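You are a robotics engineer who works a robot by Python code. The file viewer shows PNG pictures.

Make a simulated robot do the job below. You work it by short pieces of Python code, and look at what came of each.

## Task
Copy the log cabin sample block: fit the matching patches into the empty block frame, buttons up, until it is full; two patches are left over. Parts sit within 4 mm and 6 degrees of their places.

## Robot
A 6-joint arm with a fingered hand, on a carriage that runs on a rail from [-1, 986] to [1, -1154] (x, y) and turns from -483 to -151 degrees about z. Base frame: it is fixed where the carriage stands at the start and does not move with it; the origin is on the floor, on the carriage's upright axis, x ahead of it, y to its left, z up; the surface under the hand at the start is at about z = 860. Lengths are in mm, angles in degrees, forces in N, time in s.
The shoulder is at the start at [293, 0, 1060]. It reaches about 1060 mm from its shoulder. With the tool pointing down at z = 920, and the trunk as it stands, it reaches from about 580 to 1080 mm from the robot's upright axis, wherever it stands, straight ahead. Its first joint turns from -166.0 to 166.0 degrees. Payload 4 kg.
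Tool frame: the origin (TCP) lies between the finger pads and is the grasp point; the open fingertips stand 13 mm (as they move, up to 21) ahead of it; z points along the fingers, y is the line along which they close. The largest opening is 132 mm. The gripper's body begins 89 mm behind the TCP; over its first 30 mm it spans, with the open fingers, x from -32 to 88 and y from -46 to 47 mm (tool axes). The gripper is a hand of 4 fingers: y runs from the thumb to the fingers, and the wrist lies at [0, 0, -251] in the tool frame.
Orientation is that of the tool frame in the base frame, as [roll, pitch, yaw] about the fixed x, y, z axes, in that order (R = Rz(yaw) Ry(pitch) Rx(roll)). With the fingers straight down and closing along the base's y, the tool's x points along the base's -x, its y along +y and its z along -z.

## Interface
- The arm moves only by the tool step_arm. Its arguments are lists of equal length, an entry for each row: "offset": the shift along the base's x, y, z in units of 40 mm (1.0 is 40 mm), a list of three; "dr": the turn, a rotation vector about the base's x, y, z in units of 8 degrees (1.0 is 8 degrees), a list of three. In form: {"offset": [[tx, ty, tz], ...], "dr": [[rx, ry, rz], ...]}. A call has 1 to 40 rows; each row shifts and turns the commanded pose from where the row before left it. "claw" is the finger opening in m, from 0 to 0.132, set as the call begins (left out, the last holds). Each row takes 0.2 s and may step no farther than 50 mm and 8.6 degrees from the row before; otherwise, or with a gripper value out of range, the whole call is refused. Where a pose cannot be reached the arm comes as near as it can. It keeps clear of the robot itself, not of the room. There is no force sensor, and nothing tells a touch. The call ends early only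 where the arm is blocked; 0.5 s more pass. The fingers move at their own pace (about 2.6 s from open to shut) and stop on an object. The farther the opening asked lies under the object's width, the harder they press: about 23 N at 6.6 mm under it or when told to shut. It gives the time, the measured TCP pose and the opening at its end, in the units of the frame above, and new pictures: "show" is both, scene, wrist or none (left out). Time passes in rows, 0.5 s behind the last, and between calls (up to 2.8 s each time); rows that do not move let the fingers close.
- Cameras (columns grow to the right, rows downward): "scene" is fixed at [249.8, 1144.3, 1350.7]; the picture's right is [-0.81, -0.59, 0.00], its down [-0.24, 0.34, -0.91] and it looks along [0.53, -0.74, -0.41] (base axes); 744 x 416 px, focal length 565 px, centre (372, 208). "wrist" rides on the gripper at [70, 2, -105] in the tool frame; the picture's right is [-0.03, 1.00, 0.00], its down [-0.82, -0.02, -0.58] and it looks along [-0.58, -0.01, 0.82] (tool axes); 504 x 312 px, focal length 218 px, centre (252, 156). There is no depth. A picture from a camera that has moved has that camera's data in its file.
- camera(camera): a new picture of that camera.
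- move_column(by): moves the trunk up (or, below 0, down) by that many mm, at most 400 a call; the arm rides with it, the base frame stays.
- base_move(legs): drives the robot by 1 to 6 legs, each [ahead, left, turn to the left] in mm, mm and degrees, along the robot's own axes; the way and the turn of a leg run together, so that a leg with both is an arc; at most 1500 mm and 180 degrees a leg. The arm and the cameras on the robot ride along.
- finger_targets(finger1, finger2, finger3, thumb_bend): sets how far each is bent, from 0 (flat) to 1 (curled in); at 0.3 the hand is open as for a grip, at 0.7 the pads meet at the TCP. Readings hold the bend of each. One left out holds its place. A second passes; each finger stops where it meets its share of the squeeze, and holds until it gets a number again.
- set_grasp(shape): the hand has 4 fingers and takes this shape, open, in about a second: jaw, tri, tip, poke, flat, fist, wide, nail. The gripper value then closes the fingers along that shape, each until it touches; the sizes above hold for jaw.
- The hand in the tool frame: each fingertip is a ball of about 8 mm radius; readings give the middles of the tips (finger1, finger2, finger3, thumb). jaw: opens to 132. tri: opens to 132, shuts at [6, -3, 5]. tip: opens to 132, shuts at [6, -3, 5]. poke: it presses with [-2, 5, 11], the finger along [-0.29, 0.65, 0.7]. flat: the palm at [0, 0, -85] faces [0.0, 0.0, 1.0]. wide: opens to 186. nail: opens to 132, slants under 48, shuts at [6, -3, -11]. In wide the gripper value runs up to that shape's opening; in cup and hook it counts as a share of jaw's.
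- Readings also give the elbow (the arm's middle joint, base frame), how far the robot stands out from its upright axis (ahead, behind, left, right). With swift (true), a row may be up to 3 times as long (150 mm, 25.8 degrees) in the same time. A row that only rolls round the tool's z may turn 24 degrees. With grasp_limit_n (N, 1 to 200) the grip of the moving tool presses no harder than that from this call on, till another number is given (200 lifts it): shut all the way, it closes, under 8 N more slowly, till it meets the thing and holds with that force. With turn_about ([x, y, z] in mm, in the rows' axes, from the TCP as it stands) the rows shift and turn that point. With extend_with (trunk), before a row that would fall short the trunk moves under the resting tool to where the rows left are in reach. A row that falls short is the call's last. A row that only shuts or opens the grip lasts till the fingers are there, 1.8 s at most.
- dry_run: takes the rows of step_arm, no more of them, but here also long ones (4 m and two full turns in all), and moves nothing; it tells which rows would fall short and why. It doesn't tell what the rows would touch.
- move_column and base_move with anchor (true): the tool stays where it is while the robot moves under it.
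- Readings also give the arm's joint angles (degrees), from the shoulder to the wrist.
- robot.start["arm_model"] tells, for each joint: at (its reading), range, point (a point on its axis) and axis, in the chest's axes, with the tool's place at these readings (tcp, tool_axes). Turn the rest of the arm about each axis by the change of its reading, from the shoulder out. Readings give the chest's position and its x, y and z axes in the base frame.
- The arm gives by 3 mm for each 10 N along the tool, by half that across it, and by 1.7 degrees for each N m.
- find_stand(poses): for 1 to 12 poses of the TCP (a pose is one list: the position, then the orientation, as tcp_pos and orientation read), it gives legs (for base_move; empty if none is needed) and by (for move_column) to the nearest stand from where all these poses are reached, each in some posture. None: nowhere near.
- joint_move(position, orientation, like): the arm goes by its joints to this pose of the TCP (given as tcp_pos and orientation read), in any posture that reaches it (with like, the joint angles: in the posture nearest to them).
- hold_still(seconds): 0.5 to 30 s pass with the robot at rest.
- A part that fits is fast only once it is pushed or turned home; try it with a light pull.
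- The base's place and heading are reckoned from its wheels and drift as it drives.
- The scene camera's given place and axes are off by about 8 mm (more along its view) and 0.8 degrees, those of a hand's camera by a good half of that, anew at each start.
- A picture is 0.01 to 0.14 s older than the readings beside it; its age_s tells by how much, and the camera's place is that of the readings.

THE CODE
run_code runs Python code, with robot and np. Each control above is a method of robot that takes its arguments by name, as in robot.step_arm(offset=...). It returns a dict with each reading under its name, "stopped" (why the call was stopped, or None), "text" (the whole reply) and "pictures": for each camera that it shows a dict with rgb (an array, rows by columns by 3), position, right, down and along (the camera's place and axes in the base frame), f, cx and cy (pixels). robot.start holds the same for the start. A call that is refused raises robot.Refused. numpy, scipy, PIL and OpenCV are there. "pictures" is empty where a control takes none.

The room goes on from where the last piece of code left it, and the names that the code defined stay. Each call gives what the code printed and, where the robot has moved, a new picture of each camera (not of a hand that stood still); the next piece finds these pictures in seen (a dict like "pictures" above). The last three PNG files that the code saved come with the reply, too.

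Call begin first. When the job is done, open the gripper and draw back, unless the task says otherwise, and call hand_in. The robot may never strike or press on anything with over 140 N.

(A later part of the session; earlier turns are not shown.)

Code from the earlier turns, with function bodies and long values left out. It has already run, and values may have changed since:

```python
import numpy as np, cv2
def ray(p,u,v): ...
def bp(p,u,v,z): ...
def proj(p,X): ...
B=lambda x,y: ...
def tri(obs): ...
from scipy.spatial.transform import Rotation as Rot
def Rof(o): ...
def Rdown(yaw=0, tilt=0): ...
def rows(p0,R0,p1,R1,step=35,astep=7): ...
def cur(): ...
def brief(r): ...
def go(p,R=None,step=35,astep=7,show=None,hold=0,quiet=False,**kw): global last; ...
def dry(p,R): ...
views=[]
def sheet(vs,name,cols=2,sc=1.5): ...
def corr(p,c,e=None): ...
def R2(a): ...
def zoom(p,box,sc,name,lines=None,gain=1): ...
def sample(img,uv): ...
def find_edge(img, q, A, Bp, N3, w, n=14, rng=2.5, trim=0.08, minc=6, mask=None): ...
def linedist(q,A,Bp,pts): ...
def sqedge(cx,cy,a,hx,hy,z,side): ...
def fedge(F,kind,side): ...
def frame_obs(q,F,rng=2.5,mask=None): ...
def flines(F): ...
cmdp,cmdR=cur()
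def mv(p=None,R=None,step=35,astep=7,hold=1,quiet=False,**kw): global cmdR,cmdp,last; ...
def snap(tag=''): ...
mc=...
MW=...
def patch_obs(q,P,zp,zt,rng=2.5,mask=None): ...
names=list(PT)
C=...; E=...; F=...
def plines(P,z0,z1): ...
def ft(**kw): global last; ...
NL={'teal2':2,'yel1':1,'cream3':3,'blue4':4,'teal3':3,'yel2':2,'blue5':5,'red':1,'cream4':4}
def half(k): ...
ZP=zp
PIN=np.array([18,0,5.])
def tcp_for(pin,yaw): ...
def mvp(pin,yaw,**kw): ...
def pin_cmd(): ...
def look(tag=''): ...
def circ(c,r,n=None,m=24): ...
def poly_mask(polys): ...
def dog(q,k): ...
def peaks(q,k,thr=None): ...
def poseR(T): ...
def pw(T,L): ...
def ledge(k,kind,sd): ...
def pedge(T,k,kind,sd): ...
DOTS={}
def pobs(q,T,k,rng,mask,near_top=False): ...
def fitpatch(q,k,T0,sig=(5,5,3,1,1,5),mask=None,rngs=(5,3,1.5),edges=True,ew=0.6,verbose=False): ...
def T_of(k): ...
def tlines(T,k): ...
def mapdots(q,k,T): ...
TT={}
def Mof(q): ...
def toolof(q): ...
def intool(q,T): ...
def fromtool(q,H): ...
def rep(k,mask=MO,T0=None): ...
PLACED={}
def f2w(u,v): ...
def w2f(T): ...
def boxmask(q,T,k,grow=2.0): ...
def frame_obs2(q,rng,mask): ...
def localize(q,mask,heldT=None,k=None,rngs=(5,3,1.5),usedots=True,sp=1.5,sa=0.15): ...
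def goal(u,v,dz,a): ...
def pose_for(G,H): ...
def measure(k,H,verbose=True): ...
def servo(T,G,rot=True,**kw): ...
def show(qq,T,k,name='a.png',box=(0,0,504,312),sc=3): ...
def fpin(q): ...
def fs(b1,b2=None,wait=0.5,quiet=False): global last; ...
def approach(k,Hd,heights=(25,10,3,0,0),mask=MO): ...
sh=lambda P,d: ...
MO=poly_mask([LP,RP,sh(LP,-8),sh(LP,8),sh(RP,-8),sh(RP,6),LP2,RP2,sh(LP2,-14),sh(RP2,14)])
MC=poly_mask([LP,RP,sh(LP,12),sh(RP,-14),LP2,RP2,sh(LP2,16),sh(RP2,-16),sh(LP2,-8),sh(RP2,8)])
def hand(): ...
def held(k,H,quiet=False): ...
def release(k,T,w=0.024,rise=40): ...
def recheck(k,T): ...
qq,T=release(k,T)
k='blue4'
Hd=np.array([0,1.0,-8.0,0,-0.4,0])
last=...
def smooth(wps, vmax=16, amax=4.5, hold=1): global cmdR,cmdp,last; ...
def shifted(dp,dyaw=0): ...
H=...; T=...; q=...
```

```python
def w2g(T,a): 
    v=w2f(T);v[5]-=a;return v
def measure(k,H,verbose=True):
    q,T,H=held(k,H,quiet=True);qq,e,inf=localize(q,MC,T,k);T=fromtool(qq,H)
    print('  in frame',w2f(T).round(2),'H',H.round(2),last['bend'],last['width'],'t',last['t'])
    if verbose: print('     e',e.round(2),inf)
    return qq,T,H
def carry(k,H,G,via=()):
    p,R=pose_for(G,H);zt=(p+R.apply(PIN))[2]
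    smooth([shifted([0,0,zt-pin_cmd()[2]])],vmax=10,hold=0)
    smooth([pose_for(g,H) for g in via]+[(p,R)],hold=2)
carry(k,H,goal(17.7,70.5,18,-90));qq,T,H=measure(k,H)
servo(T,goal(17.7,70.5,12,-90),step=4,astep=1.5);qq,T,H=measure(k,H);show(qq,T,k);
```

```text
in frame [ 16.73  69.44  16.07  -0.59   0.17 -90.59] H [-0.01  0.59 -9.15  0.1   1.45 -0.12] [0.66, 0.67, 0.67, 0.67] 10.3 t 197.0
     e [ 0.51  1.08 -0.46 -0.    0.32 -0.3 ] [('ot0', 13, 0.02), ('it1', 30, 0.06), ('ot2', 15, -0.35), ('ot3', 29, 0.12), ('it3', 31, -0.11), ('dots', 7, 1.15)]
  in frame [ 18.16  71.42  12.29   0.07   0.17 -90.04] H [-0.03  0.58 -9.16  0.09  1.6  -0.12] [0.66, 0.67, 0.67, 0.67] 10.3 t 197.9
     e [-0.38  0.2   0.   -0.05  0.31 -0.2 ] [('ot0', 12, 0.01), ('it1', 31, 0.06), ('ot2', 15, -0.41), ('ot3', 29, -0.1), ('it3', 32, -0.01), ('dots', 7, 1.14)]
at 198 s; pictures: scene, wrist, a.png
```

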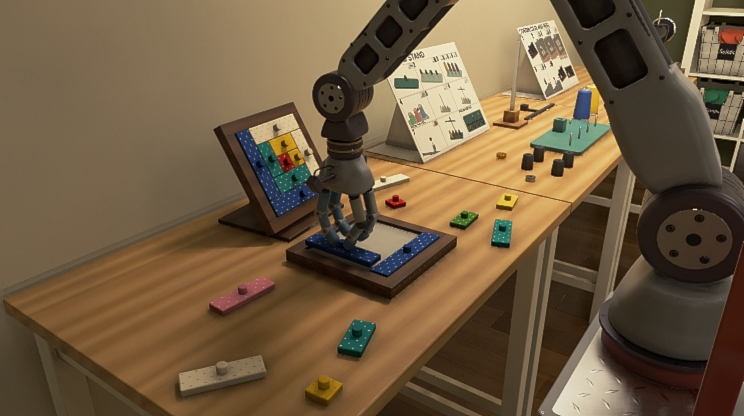

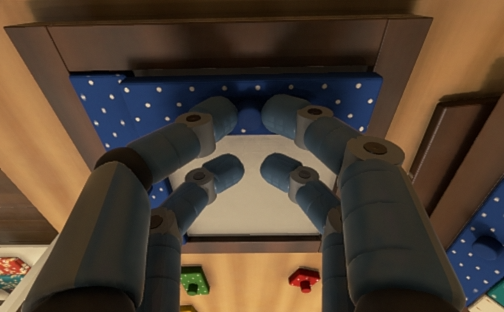

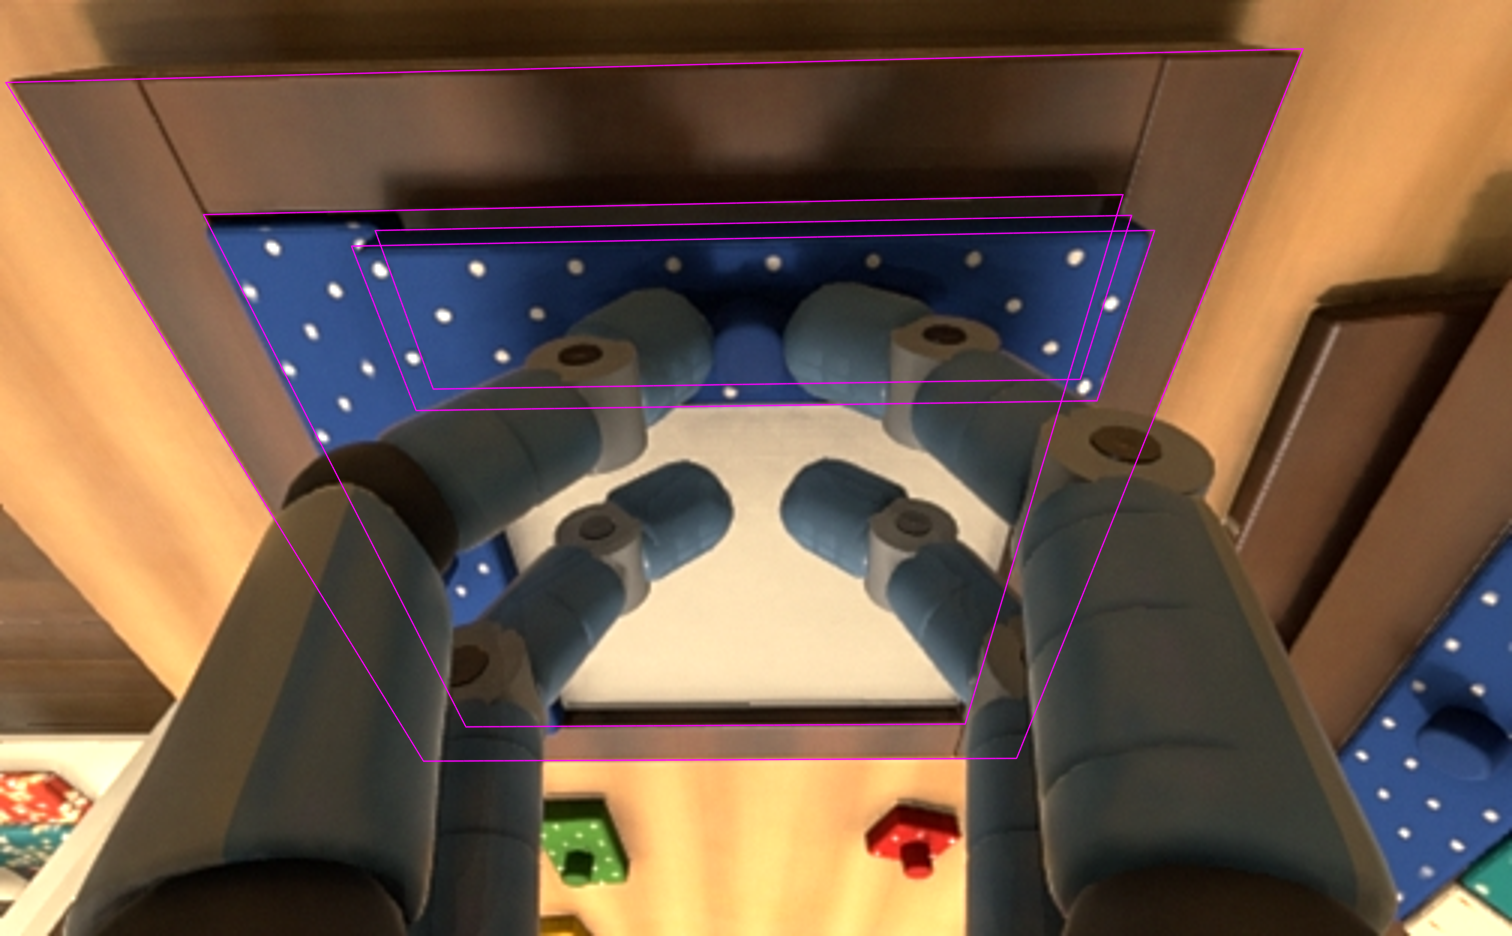

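```python
from scipy.sparse import lil_matrix
for i,v in enumerate(views): print(i,v['tag'],v['tcp'].round().astype(int),end=' | ')
Hheld=H.copy()
```

```text
0 v0 [ 620  328 1170] | 1 v1 [ 760  390 1050] | 2 v2 [800 390 981] | 3 v3 [689 390 998] | 4 v4 [ 721  331 1000] | 5 v5 [ 763  310 1001] | 6 v6 [ 718  459 1001] | 7 v7 [782 481 998] | 8 v8 [698 391 952] | 9 teal2 [639 611 946] | 10 yel1 [609 715 945] | 11 cream3 [736 769 946] | 12 blue4 [724 617 945] | 13 frame [700 398 970] | 14 teal3 [610 170 950] | 15 yel2 [658  39 950] | 16 blue5 [770 111 948] | 17 red [859 152 950] | 18 cream4 [930 100 949] | 19 hover [803 105 920] | 20 blue5 [803 105 920] | 21 blue5 [804 104 909] | 22 blue5 [805 105 902] | 23 blue5 [805 105 897] | 24 blue5 [805 104 895] | 25 blue5 [805 104 893] | 26 blue5 [805 104 893] | 27 blue5 [805 103 892] | 28 blue5 [804 103 890] | 29 blue5 [804 103 889] | 30 blue5 [804 103 888] | 31 blue5 [805 104 888] | 32 blue5 [804 104 886] | 33 blue5 [803 103 887] | 34 blue5 [803 104 891] | 35  [803 105 912] | 36 blue5 [803 105 912] | 37 blue5 [804 105 938] | 38 blue5 [804 105 938] | 39 blue5 [732 378 944] | 40 blue5 [730 377 916] | 41 blue5 fallen [718 378 940] | 42 blue5 [738 363 933] | 43 blue5 [737 363 919] | 44 blue5 [738 363 910] | 45 blue5 [738 364 908] | 46 blue5 [738 361 906] | 47 blue5 [738 361 906] | 48 blue5 [738 361 906] | 49 blue5 [738 361 906] | 50 blue5 [738 361 906] | 51 blue5 [738 362 907] | 52  [739 362 937] | 53 blue5 [740 358 933] | 54 blue5 [739 359 918] | 55 blue5 [740 359 910] | 56 blue5 [738 358 907] | 57 blue5 [738 358 907] | 58 blue5 [738 358 907] | 59 blue5 [739 357 916] | 60 blue5 [739 357 916] | 61 blue5 [739 357 916] | 62 blue5 [739 357 916] | 63 blue5 [735 370 914] | 64 blue5 [730 379 916] | 65 blue5 [729 380 910] | 66 blue5 [727 380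 906] | 67 blue5 [726 379 906] | 68 blue5 placed [724 378 946] | 69 blue4 [752 616 936] | 70 blue4 [753 618 898] | 71 blue4 [753 617 888] | 72 blue4 [753 617 886] | 73 blue4 [753 617 886] | 74 blue4 [751 618 891] | 75 blue4 [751 618 891] | 76 blue4 [751 618 891] | 77 blue4 [751 618 891] | 78 blue4 [751 618 891] | 79 blue4 [751 585 890] | 80 blue4 [752 618 892] | 81 blue4 [775 612 891] | 82 blue4 [754 619 891] | 83 blue4 [801 433 920] | 84 blue4 [802 436 918] |
at 198 s; pictures: none, as the robot has not moved
```

```python
import time
TT0={kk:fitpatch(corr(views[i],C,E[i]),kk,T_of(kk),sig=(3,3,.05,.05,.05,3),mask=MW,rngs=(3,2,1.5))[0] for kk,(i,o,cs) in mc.items()}
VS=[i for i in range(19) if i!=5]+[19,22,25,29,41,52,68,69,70,72,83,84]
data={}
for i in VS:
    v=views[i];m=MW if i<19 else (MO if i<83 else MC)
    q=corr(v,C,E[i]) if i<19 else corr(v,C)
    d=dict(dots={},fr=[],pe={})
    if i in(41,52):
        Tb=goal(-63.85,-16.55,4.1,3.53) if i==41 else goal(-62.6,-24.4,4.5,3.93)
        sv=dict(PLACED);PLACED.clear();q,e,_=localize(q,m,Tb,'blue5');PLACED.update(sv);d['fr']=frame_obs2(q,1.5,m|boxmask(q,Tb,'blue5',5))
    elif i in(68,83,84):
        Tb=fromtool(q,Hheld) if i>68 else None
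        q,e,_=localize(q,m,Tb,'blue4',usedots=False);m2=m|boxmask(q,Tb,'blue4') if i>68 else m
        d['fr']=frame_obs2(q,1.5,m2|boxmask(q,PLACED['blue5'],'blue5'))
        pk=peaks(q,'blue5');uv=proj(q,pw(PLACED['blue5'],DOTS['blue5']));D=np.linalg.norm(uv[:,None]-pk[None],axis=2);j=D.argmin(1);ok=(D.min(1)<3)&~m2[pk[j,1].astype(int),pk[j,0].astype(int)]
        d['dots']['inF']=(DOTS['blue5'][ok],pk[j[ok]])
    elif i<19: d['fr']=frame_obs2(q,1.5,m)
    if i<41 or i in(69,70,72):
        for kk in names:
            dd=TT0[kk][:3]-q['position']
            if (kk=='blue5' and i>40) or dd@q['along']<60 or np.linalg.norm(dd)>330: continue
            pk=peaks(q,kk);uv=proj(q,pw(TT0[kk],DOTS[kk]));D=np.linalg.norm(uv[:,None]-pk[None],axis=2);j=D.argmin(1);ok=(D.min(1)<3.5)&~m[pk[j,1].astype(int),pk[j,0].astype(int)]
            if ok.sum()>=3:
                off=pk[j]-uv;ok&=np.linalg.norm(off-np.median(off[ok],0),axis=1)<1.3
                if ok.sum()>=3:d['dots'][kk]=(DOTS[kk][ok],pk[j[ok]])
    data[i]=d
def unp(x): return x[:7],x[7:15],x[15],x[16:20],x[20:56].reshape(9,4),x[56],x[57:].reshape(-1,6)
def resv(x,i,n):
    c,f,zd,tf,pp,eb,e=unp(x);q=corr(views[i],c,e[n]);d=data[i];out=[]
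    for nm,A,Bp,pts in d['fr']:
        kd,sd=nm[:2],int(nm[2]);A2,B2,N=fedge(f,kd,sd);t=(B2-A2)/np.linalg.norm(B2-A2);A3=A2+t*((A-A2)@t);B3=A2+t*((Bp-A2)@t)
        r=linedist(q,A3,B3,pts);mid=(A3+B3)/2;sgn=np.sign(linedist(q,A3,B3,proj(q,mid+N*0.5)[None]))[0]
        if kd=='it' and (q['position']-A2)@N>0: sgn=-sgn
        out.append((r+eb*sgn)/0.9)
    for kk,(L,uv) in d['dots'].items():
        if kk=='inF': T=np.r_[tf[:3],0,0,tf[3]];s_=pp[names.index('blue5'),3]
        else: P=pp[names.index(kk)];T=np.r_[P[:2],zd,0,0,P[2]];s_=P[3]
        out.append(((proj(q,pw(T,L*s_))-uv)/0.3).ravel())
    out.append(e[n]/[.7,.7,.7,.1,.1,.1]);return np.concatenate(out)
def resall(x): return np.concatenate([resv(x,i,n) for n,i in enumerate(VS)]+[x[:3]/4,x[3:6]/0.5,[x[6]/0.003]])
x0=np.r_[C,F,ZP,PLACED['blue5'][[0,1,2,5]],np.array([[TT0[kk][0],TT0[kk][1],TT0[kk][5],1] for kk in names]).ravel(),0,np.zeros(6*len(VS))]
ls=[len(resv(x0,i,n)) for n,i in enumerate(VS)];Sp=lil_matrix((sum(ls)+7,len(x0)));Sp[:,:57]=1;r0=0
for n,l in enumerate(ls): Sp[r0:r0+l,57+6*n:63+6*n]=1;r0+=l
t0=time.time();x=x0.copy()
from scipy.optimize._numdiff import approx_derivative,group_columns
grp=group_columns(Sp)
for it in range(8):
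    r=resall(x);J=approx_derivative(resall,x,method='2-point',sparsity=(Sp,grp),abs_step=1e-5).toarray();w=1/(1+r**2)**0.5
    Hs=J.T@(J*w[:,None])+1e-6*np.eye(len(x));x=x-np.linalg.solve(Hs,J.T@(w*r))
c,f,zd,tf,pp,eb,e=unp(x);sd=np.sqrt(np.diag(np.linalg.inv(Hs)))
print(time.time()-t0,np.median(abs(resall(x))));print('C',c.round(4),sd[:7].round(3));print('F',f.round(2));print('zd',zd,'inF',tf.round(2),'eb',eb);print(pp.round(4));print(e.round(2))
print([round(float(np.median(abs(resv(x,i,n)))),2) for n,i in enumerate(VS)])
```

```text
15.195907592773438 0.1285236799113578
C [ 1.5102 -0.272   2.8154 -0.1087 -0.3505 -0.2761  0.0003] [0.357 1.421 1.955 0.04  0.037 0.041 0.002]
F [783.66 380.88 884.63   0.63 113.8   90.44 879.39 865.11]
zd 873.4156293351723 inF [710.72 379.76 889.58   0.61] eb -0.20299978085238185
[[649.3055 608.7945  18.2723   0.9928]
 [618.1603 718.826    5.4815   0.995 ]
 [742.6444 774.3832 -33.3894   0.9893]
 [734.7841 619.9705  -6.7711   0.9914]
 [621.6682 167.993   20.2318   0.9914]
 [676.3412  13.3224  11.086    0.992 ]
 [785.7227 107.005   -1.9413   0.993 ]
 [875.7217 165.3825 -22.55     0.9938]
 [965.6889  83.1764 -15.4408   0.9886]]
[[-0.25 -0.77 -0.64 -0.09  0.07 -0.05]
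 [ 0.36  0.17  0.7  -0.01 -0.02 -0.08]
 [-0.34  0.22 -0.07  0.01 -0.01  0.04]
 [-0.5  -0.58  0.02 -0.01 -0.05  0.01]
 [-0.16  0.03  0.14  0.07 -0.03  0.04]
 [ 0.26 -0.2  -0.29  0.08 -0.1   0.01]
 [ 0.45 -0.35 -0.13 -0.01  0.05  0.06]
 [-0.53  0.07 -0.02 -0.09 -0.05  0.02]
 [-0.63  0.26  0.25 -0.01 -0.03  0.02]
 [ 0.86 -0.25  0.01 -0.03  0.06  0.1 ]
 [ 0.07 -0.18 -0.34  0.04 -0.02 -0.01]
 [ 0.68 -0.31  0.37 -0.01 -0.03  0.04]
 [ 0.45  0.35  0.63 -0.05 -0.07 -0.04]
 [ 0.19 -0.32 -0.58  0.08  0.11  0.02]
 [-0.39 -0.34  0.41 -0.    0.13  0.01]
 [-0.55  0.64  0.31  0.01  0.09 -0.04]
 [-0.57  0.32  0.53  0.08 -0.04 -0.02]
 [-0.05  0.04 -0.05 -0.01 -0.01  0.06]
 [-0.4  -0.32 -0.39 -0.02  0.08  0.  ]
 [ 1.06 -0.75  1.06  0.01 -0.09  0.01]
 [ 0.54 -0.4  -0.53 -0.07  0.02 -0.04]
 [ 1.03  0.54 -0.81  0.03  0.    0.01]
 [-0.88  0.27 -0.66  0.01 -0.05  0.01]
 [ 0.35  1.11  0.11  0.02 -0.05 -0.02]
 [ 0.16  0.18 -1.19  0.04  0.02  0.  ]
 [ 0.06  0.23  0.28 -0.05 -0.02 -0.03]
 [-0.21  0.12  1.02  0.05 -0.01 -0.02]
 [-0.03 -0.19 -0.22  0.01  0.01 -0.03]
 [ 0.16  0.86 -0.19  0.08  0.01 -0.06]
 [-0.7  -0.04  0.28  0.04  0.04  0.02]]
[0.15, 0.1, 0.13, 0.11, 0.1, 0.13, 0.09, 0.14, 0.13, 0.25, 0.14, 0.08, 0.14, 0.12, 0.23, 0.07, 0.19, 0.03, 0.27, 0.4, 0.57, 0.37, 0.13, 0.12, 0.13, 0.27, 0.31, 0.25, 0.1, 0.08]
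at 198 s; pictures: none, as the robot has not moved
```

```python
C=c.copy();F=f.copy();F[4]+=0.12;F[5]-=0.1;ZP=zd;ZF=tf[2];TH=9.5
for j,kk in enumerate(names):
    DOTS[kk]=DOTS[kk]*pp[j,3]
    if kk not in('blue5','blue4'): TT[kk]=np.r_[pp[j,:2],ZP,0,0,pp[j,2]]
PLACED['blue5']=np.r_[tf[:3],0,0,tf[3]];print(w2f(PLACED['blue5']).round(2))
ps=[];Rs=[]
for v in views:
    q=corr(v,C);Rt=Rof(v['ori']);ps.append(Rt.inv().apply(q['position']-v['tcp']));Rs.append((Rt.inv()*Rot.from_matrix(Mof(q))).as_rotvec())
CP=np.median(ps,0);CR=Rot.from_rotvec(Rs).mean();print(CP)
for i,kk,H0,m in[(32,'blue5',[-1.09,2.99,-7.19,0,0,0],MO),(56,'blue5',[0.17,1.32,-7.96,0,0,0],MO),(72,'blue4',[-0.36,1.07,-7.61,0,0,0],MO),(73,'blue4',[0,.35,-7.6,0,0,0],MC),(84,'blue4',Hheld,MC)]:
    q=corr(views[i],C);T,inf=fitpatch(q,kk,fromtool(q,np.array(H0,float)),mask=m,sig=(3,3,3,3,3,3));print(i,intool(q,T).round(2),inf)
qq,T,H=measure(k,Hheld);show(qq,T,k);
```

```text
[-72.94  -0.32   0.     0.     0.    -0.02]
[  68.73831974    3.66030357 -103.22110695]
32 [-0.68  2.88 -7.82 -0.15 -0.98 -0.01] {'nd': 18, 'rd': 0.16, 'e': [('t0', 10, -0.77), ('b2', 44, -0.48)]}
56 [ 0.56  1.22 -8.6   0.36 -0.77  0.03] {'nd': 19, 'rd': 0.12, 'e': [('t0', 10, -0.63), ('b2', 44, -0.46)]}
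72 [-0.    0.97 -8.21  0.01 -1.09 -0.22] {'nd': 13, 'rd': 0.13, 'e': [('t0', 10, -0.5), ('t1', 6, -1.05), ('b2', 35, -0.4), ('t3', 4, -1.19)]}
73 [ 0.31  0.25 -8.11  0.02 -1.54 -0.14] {'nd': 12, 'rd': 0.14, 'e': [('t0', 9, -0.62), ('t1', 5, -1.12), ('b2', 35, -0.31), ('t3', 4, -1.17)]}
84 [ 0.27  0.49 -9.76  0.05  1.88 -0.19] {'nd': 12, 'rd': 0.15, 'e': [('t0', 7, -0.37), ('t1', 6, -0.92), ('t3', 3, -1.15)]}
  in frame [ 17.43  71.66  12.54   0.3    0.63 -89.83] H [ 0.27  0.49 -9.76  0.04  1.9  -0.19] [0.66, 0.67, 0.67, 0.67] 10.3 t 197.9
     e [-0.71 -0.06  0.24  0.11  0.04  0.03] [('ot0', 12, -0.04), ('it1', 32, -0.09), ('ot2', 15, -0.01), ('ot3', 29, -0.06), ('it3', 32, 0.08), ('dots', 7, 0.14)]
at 198 s; pictures: a.png
```

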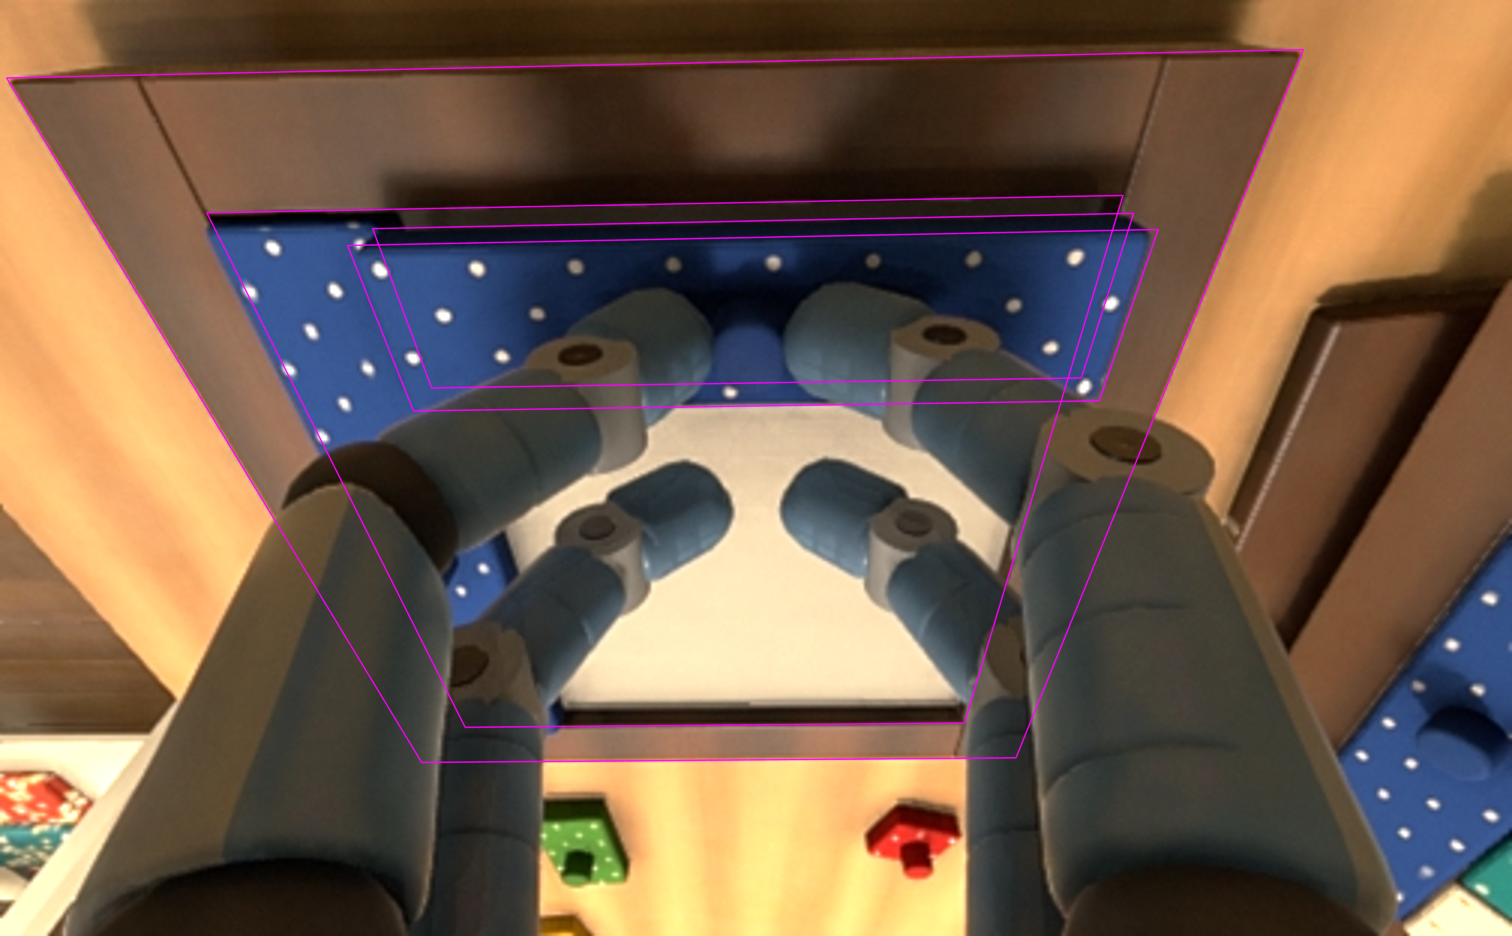

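```python
GAP=2.0
def seat(k,T,H,a,ins,fin,tol=0.9):
    # ins: (u,v) for going in; fin: (u,v) to end at
    for i in range(3):
        d=w2g(T,a);d[5]=(d[5]+180)%360-180
        if abs(d[0]-ins[0])<tol and abs(d[1]-ins[1])<tol and abs(d[5])<0.7 and d[2]<14:break
        servo(T,goal(*ins,12,a),step=4,astep=1.5);qq,T,H=measure(k,H,False)
    servo(T,goal(*ins,6,a),step=3,astep=1.5);qq,T,H=measure(k,H,False)
    if w2f(T)[2]>7.5: show(qq,T,k);raise RuntimeError('does not go down')
    servo(T,goal(*ins,1.5,a),step=3,astep=1.5);qq,T,H=measure(k,H,False)
    if w2f(T)[2]>3: show(qq,T,k);raise RuntimeError('does not go down')
    servo(T,goal(*fin,1.0,a),step=1.5,astep=1);qq,T,H=measure(k,H,False)
    servo(T,goal(*fin,0,a),step=1.5,astep=1);qq,T,H=measure(k,H)
    show(qq,T,k);return qq,T,H
qq,T,H=seat(k,T,H,-90,(17.6,71.0),(18.2,72.6))
```

```text
in frame [ 17.85  70.46   5.97   0.33  -0.47 -89.75] H [ 0.26  0.48 -9.7   0.15  1.52 -0.16] [0.66, 0.67, 0.67, 0.67] 10.3 t 199.0
  in frame [ 17.74  70.9    1.37   0.11  -0.34 -90.28] H [ 0.29  0.49 -9.69  0.21  1.22 -0.15] [0.66, 0.67, 0.67, 0.67] 10.3 t 199.9
  in frame [ 17.8   72.32   1.51  -0.25   0.07 -89.76] H [ 0.29  0.48 -9.69  0.17  1.25 -0.15] [0.66, 0.67, 0.67, 0.67] 10.3 t 200.8
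  in frame [ 18.    72.41  -0.13  -0.07  -0.09 -90.25] H [ 0.31  0.51 -9.67  0.34  1.06 -0.14] [0.66, 0.67, 0.67, 0.67] 10.3 t 201.7
     e [ 0.59 -1.7  -0.12  0.17 -0.06  0.12] [('ot0', 11, -0.03), ('ot2', 12, 0.01), ('ot3', 28, -0.13), ('it3', 31, 0.17), ('dots', 8, 0.18)]
at 202 s; pictures: scene, wrist, a.png
```

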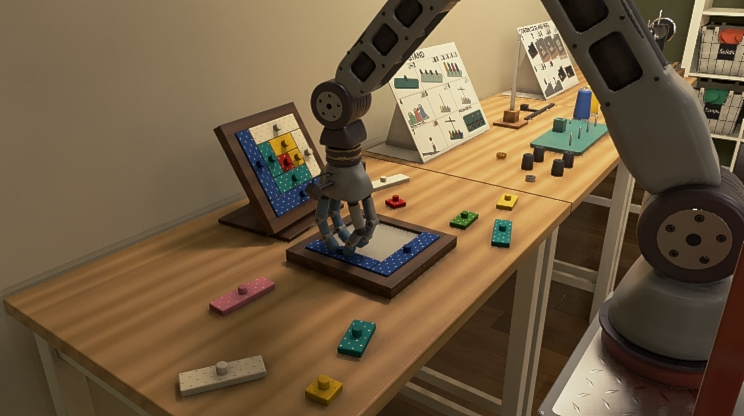

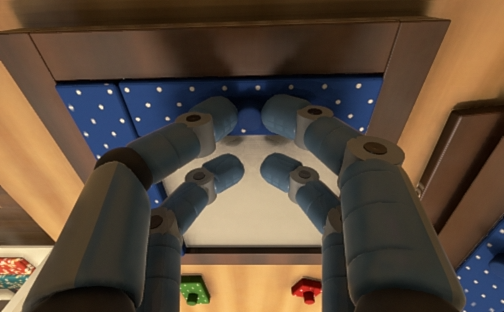

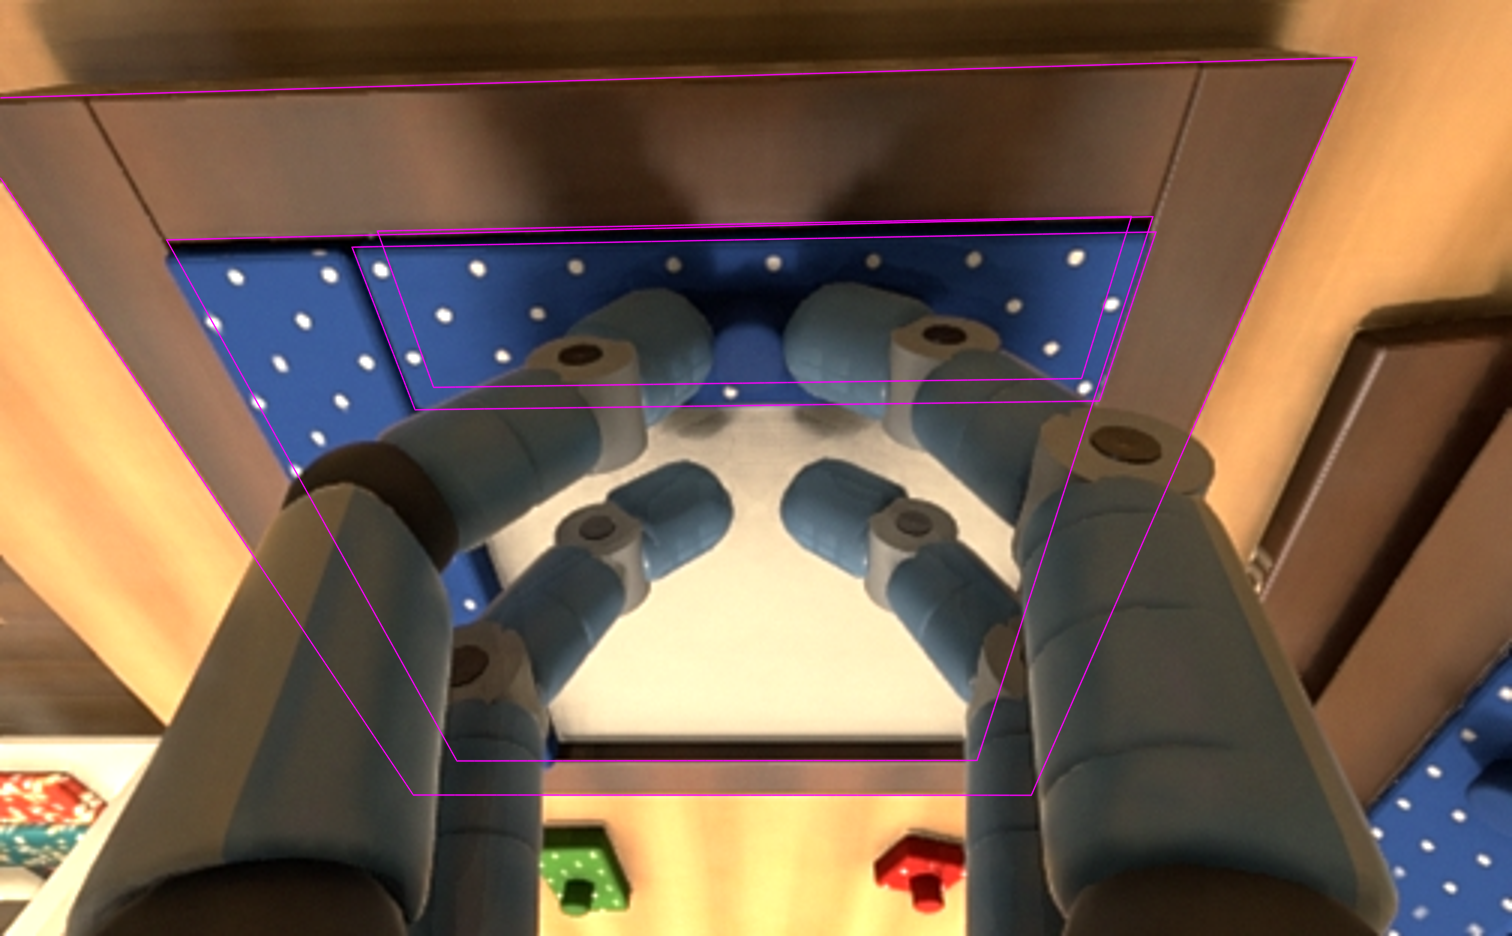

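```python
def release(k,T,w=0.024,rise=40):
    for i in range(4):
        mv(claw=w,hold=5,quiet=True)
        if last['width']>w*1000-2:break
    hand()
    mv(cmdp+[0,0,14],step=5,hold=0,quiet=True);mv(cmdp+[0,0,rise-14],step=15,hold=2,quiet=True)
    return recheck(k,T)
print('stand corner',bp(qq,1360/3,330/3,872).round())
a,b=corr(views[0],C),corr(views[1],C)
for nm,u0,u1 in[('base r',(335,291),(1017-756,285)),('base l',(449,283),(1184-756,266)),('frame low r',(328,313),(1007-756,312)),('frame low l',(459,300),(1198-756,293))]:
    print(nm,tri([(a,u0[0]/1.5,u0[1]/1.5),(b,u1[0]/1.5,u1[1]/1.5)])[0].round())
qq,T=release(k,T);show(qq,T,k);
```

```text
stand corner [933. 444. 872.]
base r [962. 245. 869.]
base l [929. 438. 880.]
frame low r [989. 233. 890.]
frame low l [963. 456. 888.]
   hand 22.7 [0.63, 0.63, 0.63, 0.63] [[18.2, 20.9, 5.6], [-18.2, 19.5, 4.7], [-18.0, -19.9, 4.8], [18.0, -19.6, 5.3]]
[-0.32  0.72 -0.52  0.26 -0.01  0.07] [('ot0', 12, -0.04), ('ot2', 16, 0.0), ('ot3', 34, -0.01), ('it3', 32, 0.06), ('dots', 9, 0.06)]
placed blue4 [ 18.13  72.3   -0.3   -0.08  -0.12 -90.32] {'nd': 23, 'rd': 0.1, 'e': []}
at 206 s; pictures: scene, wrist, a.png
```

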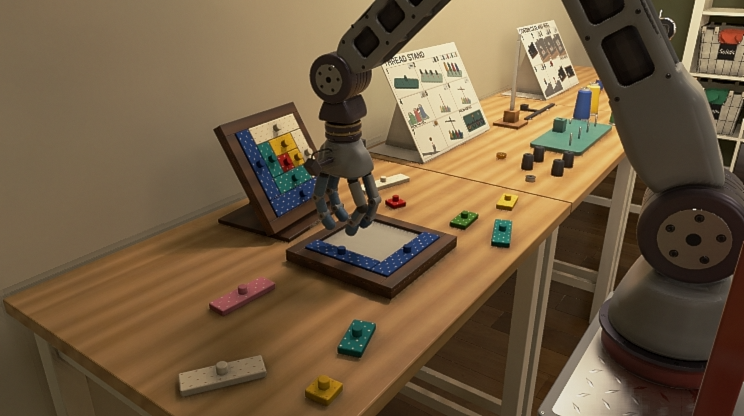

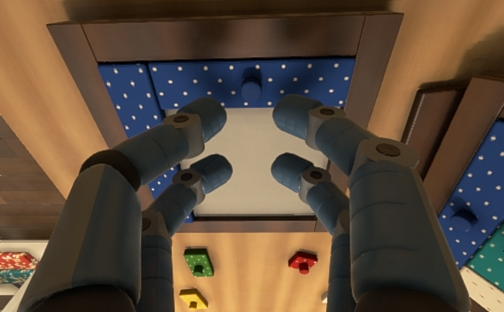

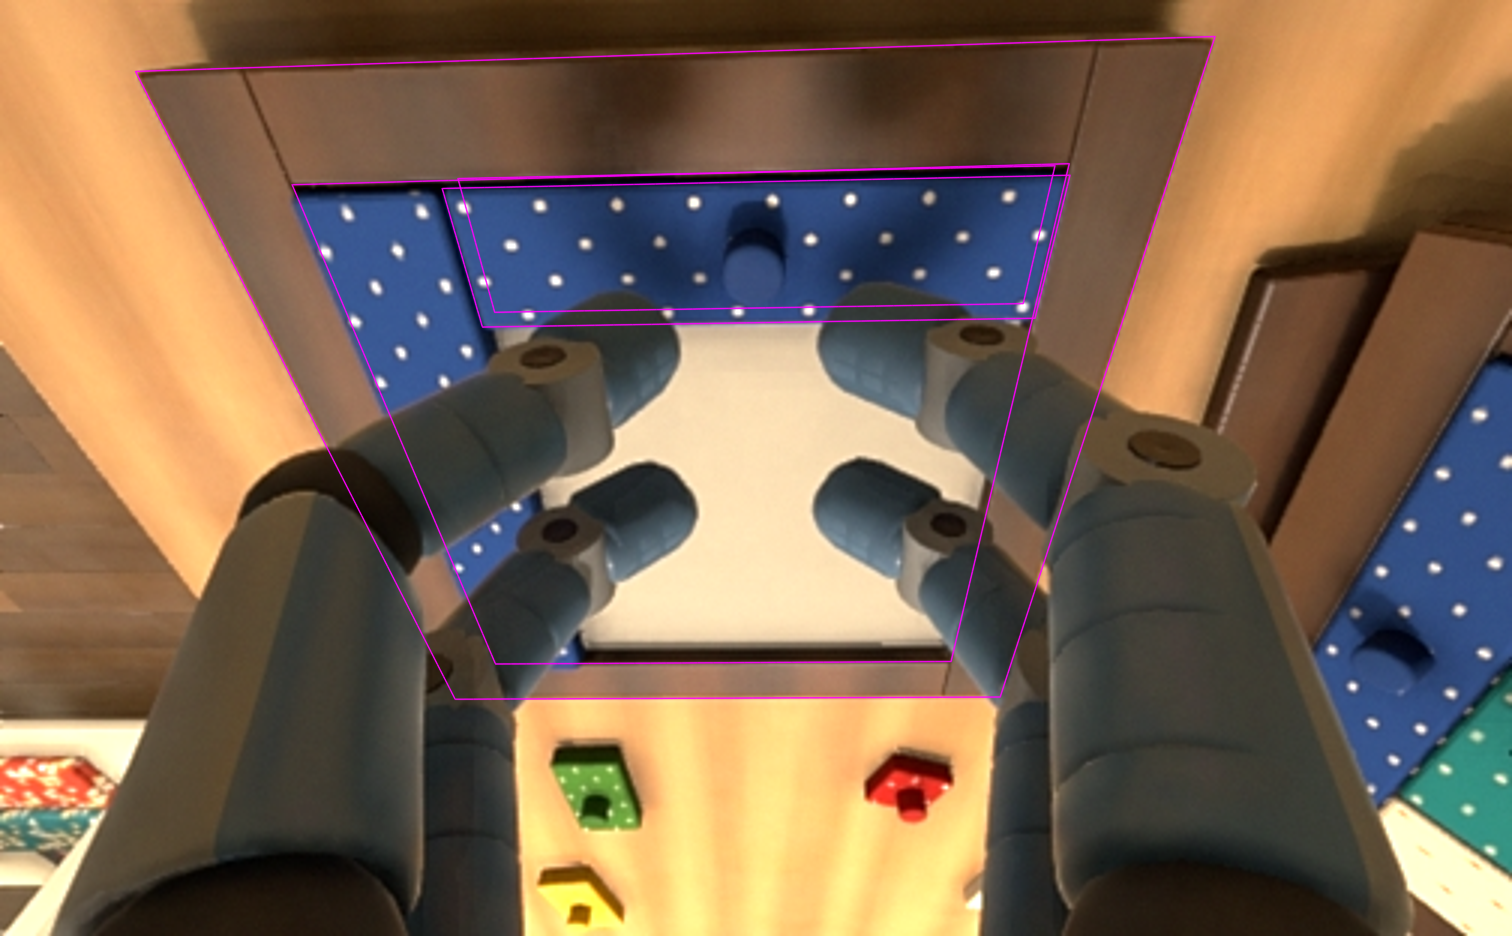

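```python
PLACED['blue4'][3:5]=0
D=DOTS['cream4'];DOTS['cream4']=D[np.linalg.norm(D[:,:2]-[6.3,-38.3],axis=1)>1.5]
k='cream4'
smooth([tcp_for([830,200,945],-30)],vmax=35,amax=7,hold=0)
mv(claw=0.028,hold=0,quiet=True)
Hd=np.array([0.1,0.5,-8.4,0,-0.6,0])
q,T,H=approach(k,Hd,heights=(40,10,3,0));TT[k]=T
zoom(q,(90,50,420,210),4.5,'a.png',tlines(T,k),1.3);
```

```text
rel [  0.51   0.75 -47.3   -0.07  -1.42   0.31] 19 0.28
  rel [ -1.05   0.42 -17.74   0.08  -1.52   0.34] 14 0.32
  rel [  0.7    0.42 -12.05   0.06  -2.16   0.35] 11 0.29
  rel [ 0.15 -0.47 -8.03  0.08 -1.81  0.37] 12 0.27
at 214 s; pictures: scene, wrist, a.png
```

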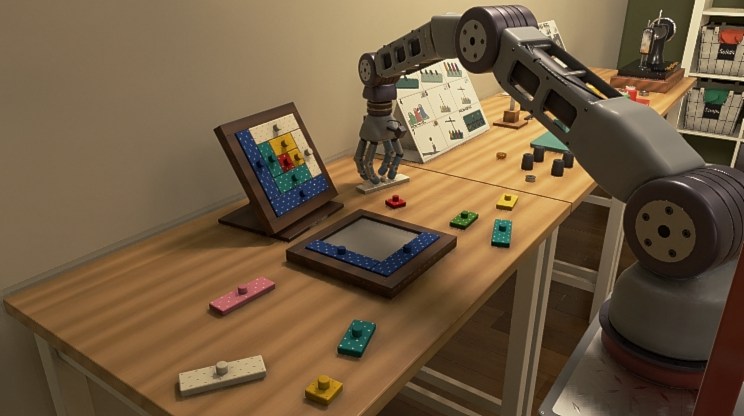

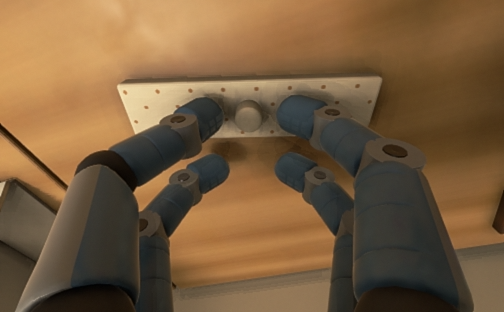

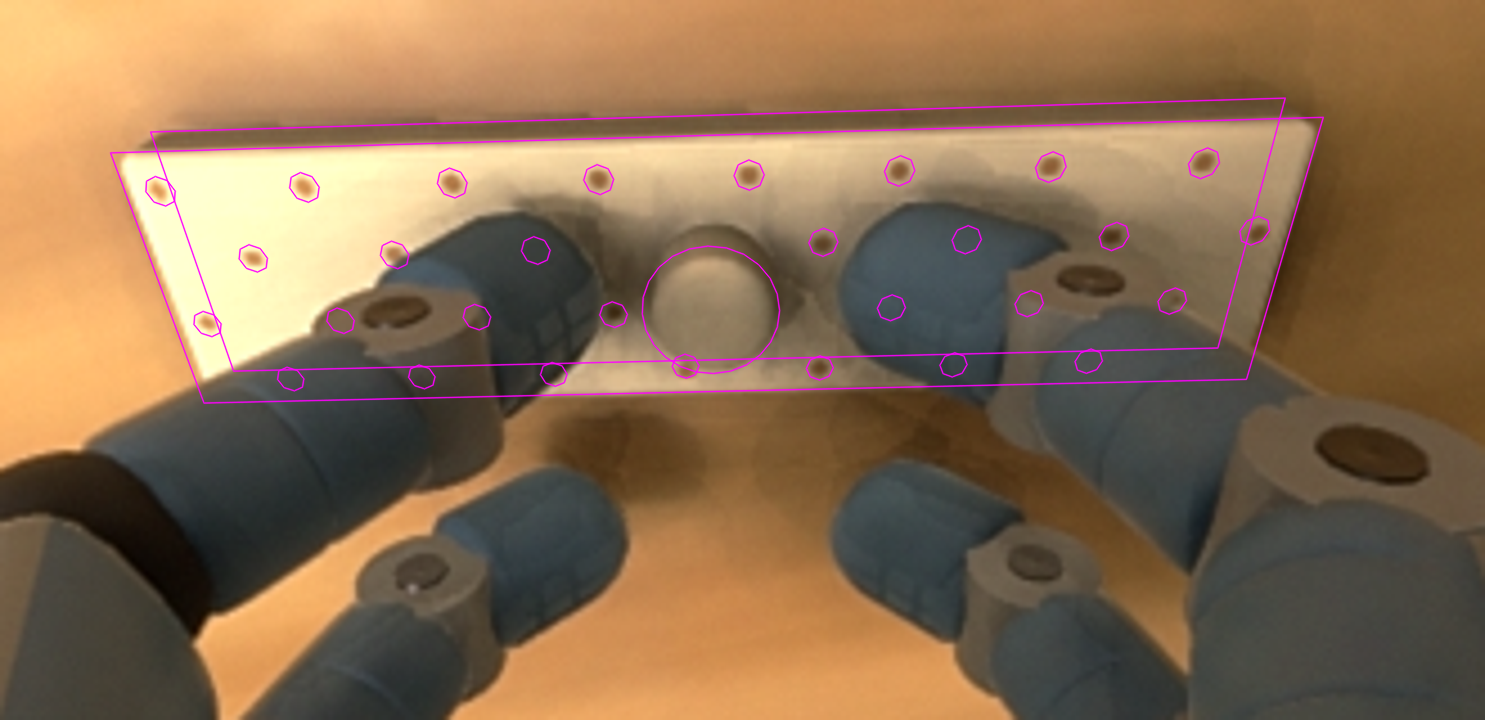

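```python
DOTS0={kk:v.copy() for kk,v in DOTS.items()}
print('rows blue5',[round(float(DOTS['blue5'][abs(DOTS['blue5'][:,0]-r)<2,0].mean()),2) for r in(-12.3,-3.5,5.3,14)])
RP_=8.78
for kk in names:
    D=DOTS0[kk];L=NL[kk]*18
    for sx,sy in[(1,1)]:
        r=np.round((D[:,0]+12.3)/RP_);y0=-L+5.0+9*(r%2);j=np.round((D[:,1]-y0)/18)
        I=np.c_[-12.3+r*RP_,y0+18*j,0*r];d=D-I;ok=np.linalg.norm(d[:,:2]-np.median(d[:,:2],0),axis=1)<1.0
        print(kk,len(D),ok.sum(),np.median(d[:,:2],0).round(2),d[ok,:2].std(0).round(2))
```

```text
rows blue5 [-12.74, -3.79, 5.04, 13.8]
teal2 14 14 [-0.36 -0.56] [0.14 0.12]
yel1 7 6 [-0.23  8.28] [0.19 0.36]
cream3 21 21 [-0.5   0.23] [0.08 0.16]
blue4 30 30 [-0.28 -0.51] [0.11 0.16]
teal3 22 22 [-0.37 -0.75] [0.11 0.15]
yel2 14 14 [-0.08 -0.82] [0.23 0.31]
blue5 38 38 [-0.29 -0.61] [0.11 0.2 ]
red 6 6 [-0.34 -0.05] [0.16 0.15]
cream4 29 28 [ 0.01 -0.22] [0.23 0.24]
at 214 s; pictures: none, as the robot has not moved
```

```python
for kk in names:
    if kk in PLACED: continue
    D=DOTS0[kk];L=NL[kk]*18
    r=np.round((D[:,0]+12.5)/8.84);y0=-L+4.5+9*(r%2)+(9 if kk=='yel1' else 0);j=np.round((D[:,1]-y0)/18)
    I=np.c_[-12.6+r*8.84,y0+18*j,0*r];d=D-I;m=np.median(d,0);ok=np.linalg.norm((d-m)[:,:2],axis=1)<1.0
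    if kk[:3]=='cre': ok&=(abs(I[:,1])<L-5.5)
    DOTS[kk]=(I+[m[0],m[1],0])[ok];print(kk,ok.sum(),m.round(2))
def grip(k,H):
    mv(claw=0.011,hold=8,quiet=True,grasp_limit_n=4);q,T,H=held(k,H)
    mv(cmdp+[0,0,4],step=4,hold=2,quiet=True);q,T,H=held(k,H)
    global last
    for i in range(4):
        last=robot.hold_still(seconds=2);H0=H;q,T,H=held(k,H)
        if i and abs(H[2]-H0[2])<0.08:break
    hand();return q,T,H
q=look(k);T,inf=fitpatch(q,k,T,mask=MO,sig=(3,3,3,1,1,3),verbose=True);H=intool(q,T);print(H.round(2))
q,T,H=grip(k,H);zoom(q,(90,50,420,210),4.5,'a.png',tlines(T,k),1.3);
```

```text
teal2 14 [-0.17 -0.06  0.  ]
yel1 6 [ 0.04  0.28 -0.  ]
cream3 18 [-0.25  0.73  0.  ]
teal3 22 [-0.17 -0.25  0.  ]
yel2 14 [ 0.1  -0.32  0.  ]
red 6 [-0.13  0.45  0.  ]
cream4 25 [0.25 0.28 0.  ]
cream4 [965.36  83.27 873.3    0.22  -1.88 -15.38] {'nd': 9, 'rd': 0.14, 'e': [('t0', 10, 0.35), ('t1', 5, -0.07), ('t2', 35, 0.02), ('t3', 6, -0.53)]}
[ 0.44 -0.51 -8.69  0.24 -1.69  0.4 ]
  held [ 0.78  1.14 -9.1   0.24 -2.3   0.32] 8 0.09 [0.66, 0.67, 0.67, 0.68] 10.2
  held [ 0.59  1.3  -9.45  1.18  0.04  0.26] 8 0.1 [0.66, 0.7, 0.7, 0.67] 9.6
  held [  0.55   1.43 -10.03   1.88   0.58   0.28] 8 0.09 [0.66, 0.68, 0.68, 0.68] 9.7
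  held [  0.55   1.41 -10.02   1.9    0.6    0.29] 8 0.09 [0.66, 0.68, 0.68, 0.68] 9.7
   hand 9.7 [0.66, 0.68, 0.68, 0.68] [[18.3, 13.4, 4.7], [-18.0, 12.6, 4.6], [-17.4, -11.1, 5.1], [18.2, -13.5, 5.1]]
at 222 s; pictures: scene, wrist, a.png
```

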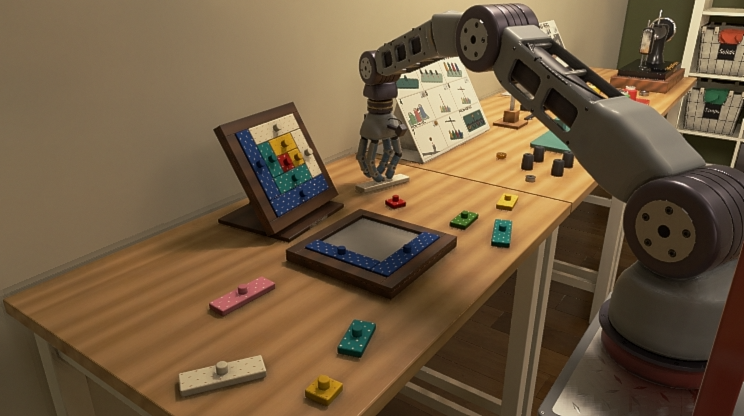

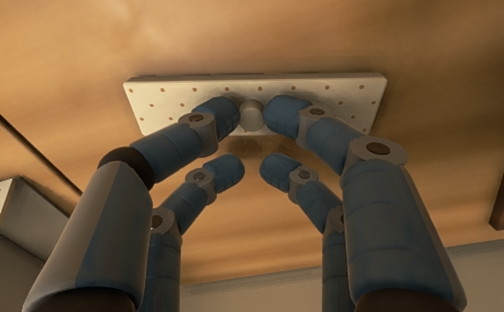

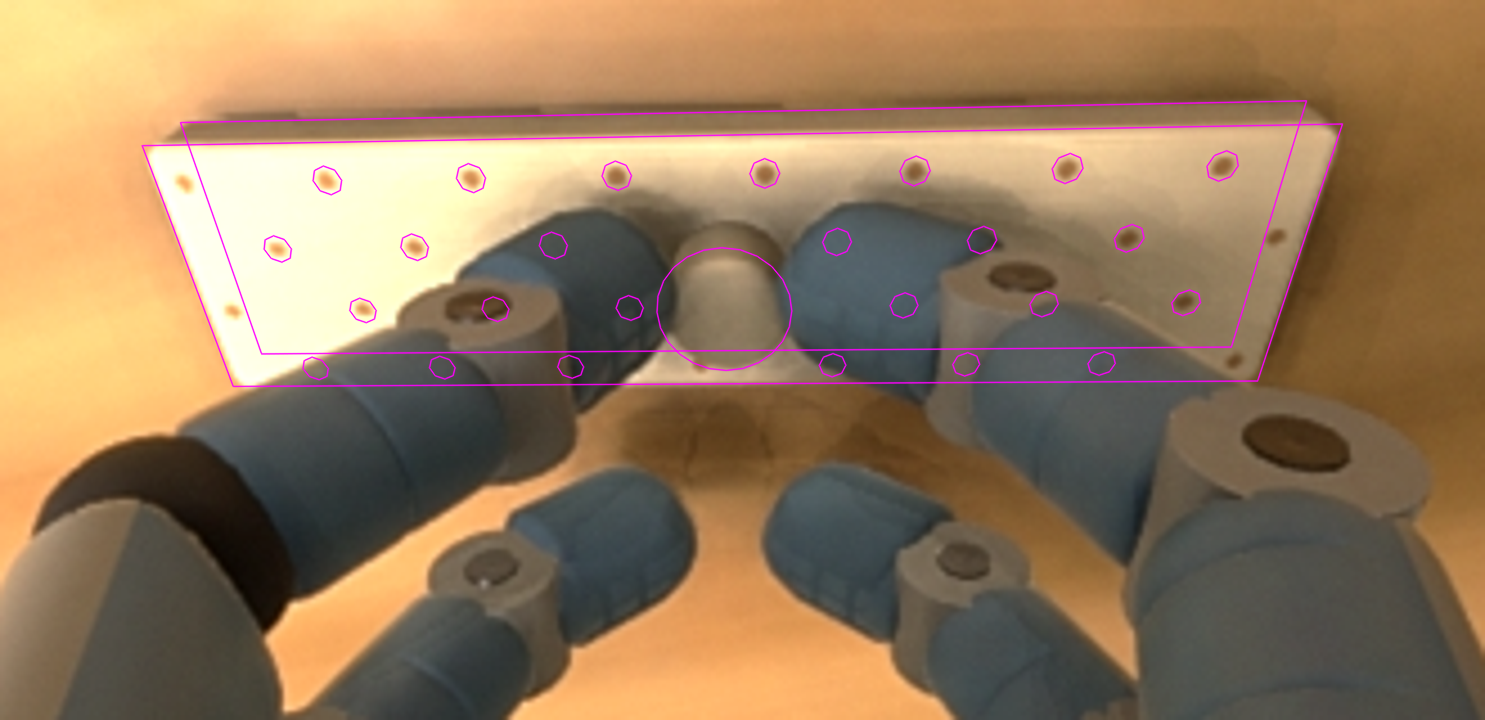

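```python
mv(cmdp+[0,0,6],step=4,hold=2,quiet=True);q,T,H=held(k,H)
carry(k,H,goal(70.8,-17.7,18,0),via=[np.r_[852,150,ZF+18,0,0,F[3]]]);qq,T,H=measure(k,H)
servo(T,goal(70.8,-17.7,12,0),step=4,astep=1.5);qq,T,H=measure(k,H);show(qq,T,k);
```

```text
held [  0.51   1.43 -10.03   1.91   0.73   0.29] 8 0.1 [0.66, 0.68, 0.68, 0.68] 9.7
  in frame [ 70.48 -18.42  17.26   0.43   0.19  -0.39] H [  0.51   1.45 -10.06   2.07   1.26   0.28] [0.66, 0.68, 0.68, 0.68] 9.7 t 229.8
     e [ 0.1  -0.58 -0.71  0.05 -0.23 -0.09] [('ot0', 7, -0.07), ('ot1', 15, -0.12), ('ot3', 14, -0.24), ('it3', 8, 0.9), ('dots', 12, 0.22)]
  in frame [ 69.94 -17.95  11.64   0.01  -0.06   0.05] H [  0.52   1.45 -10.06   2.07   1.29   0.27] [0.66, 0.68, 0.68, 0.68] 9.7 t 230.7
     e [ 0.53 -0.94  0.73  0.14 -0.29 -0.02] [('ot1', 14, -0.22), ('ot3', 15, -0.19), ('it3', 8, 0.91), ('dots', 12, 0.2)]
at 231 s; pictures: scene, wrist, a.png
```

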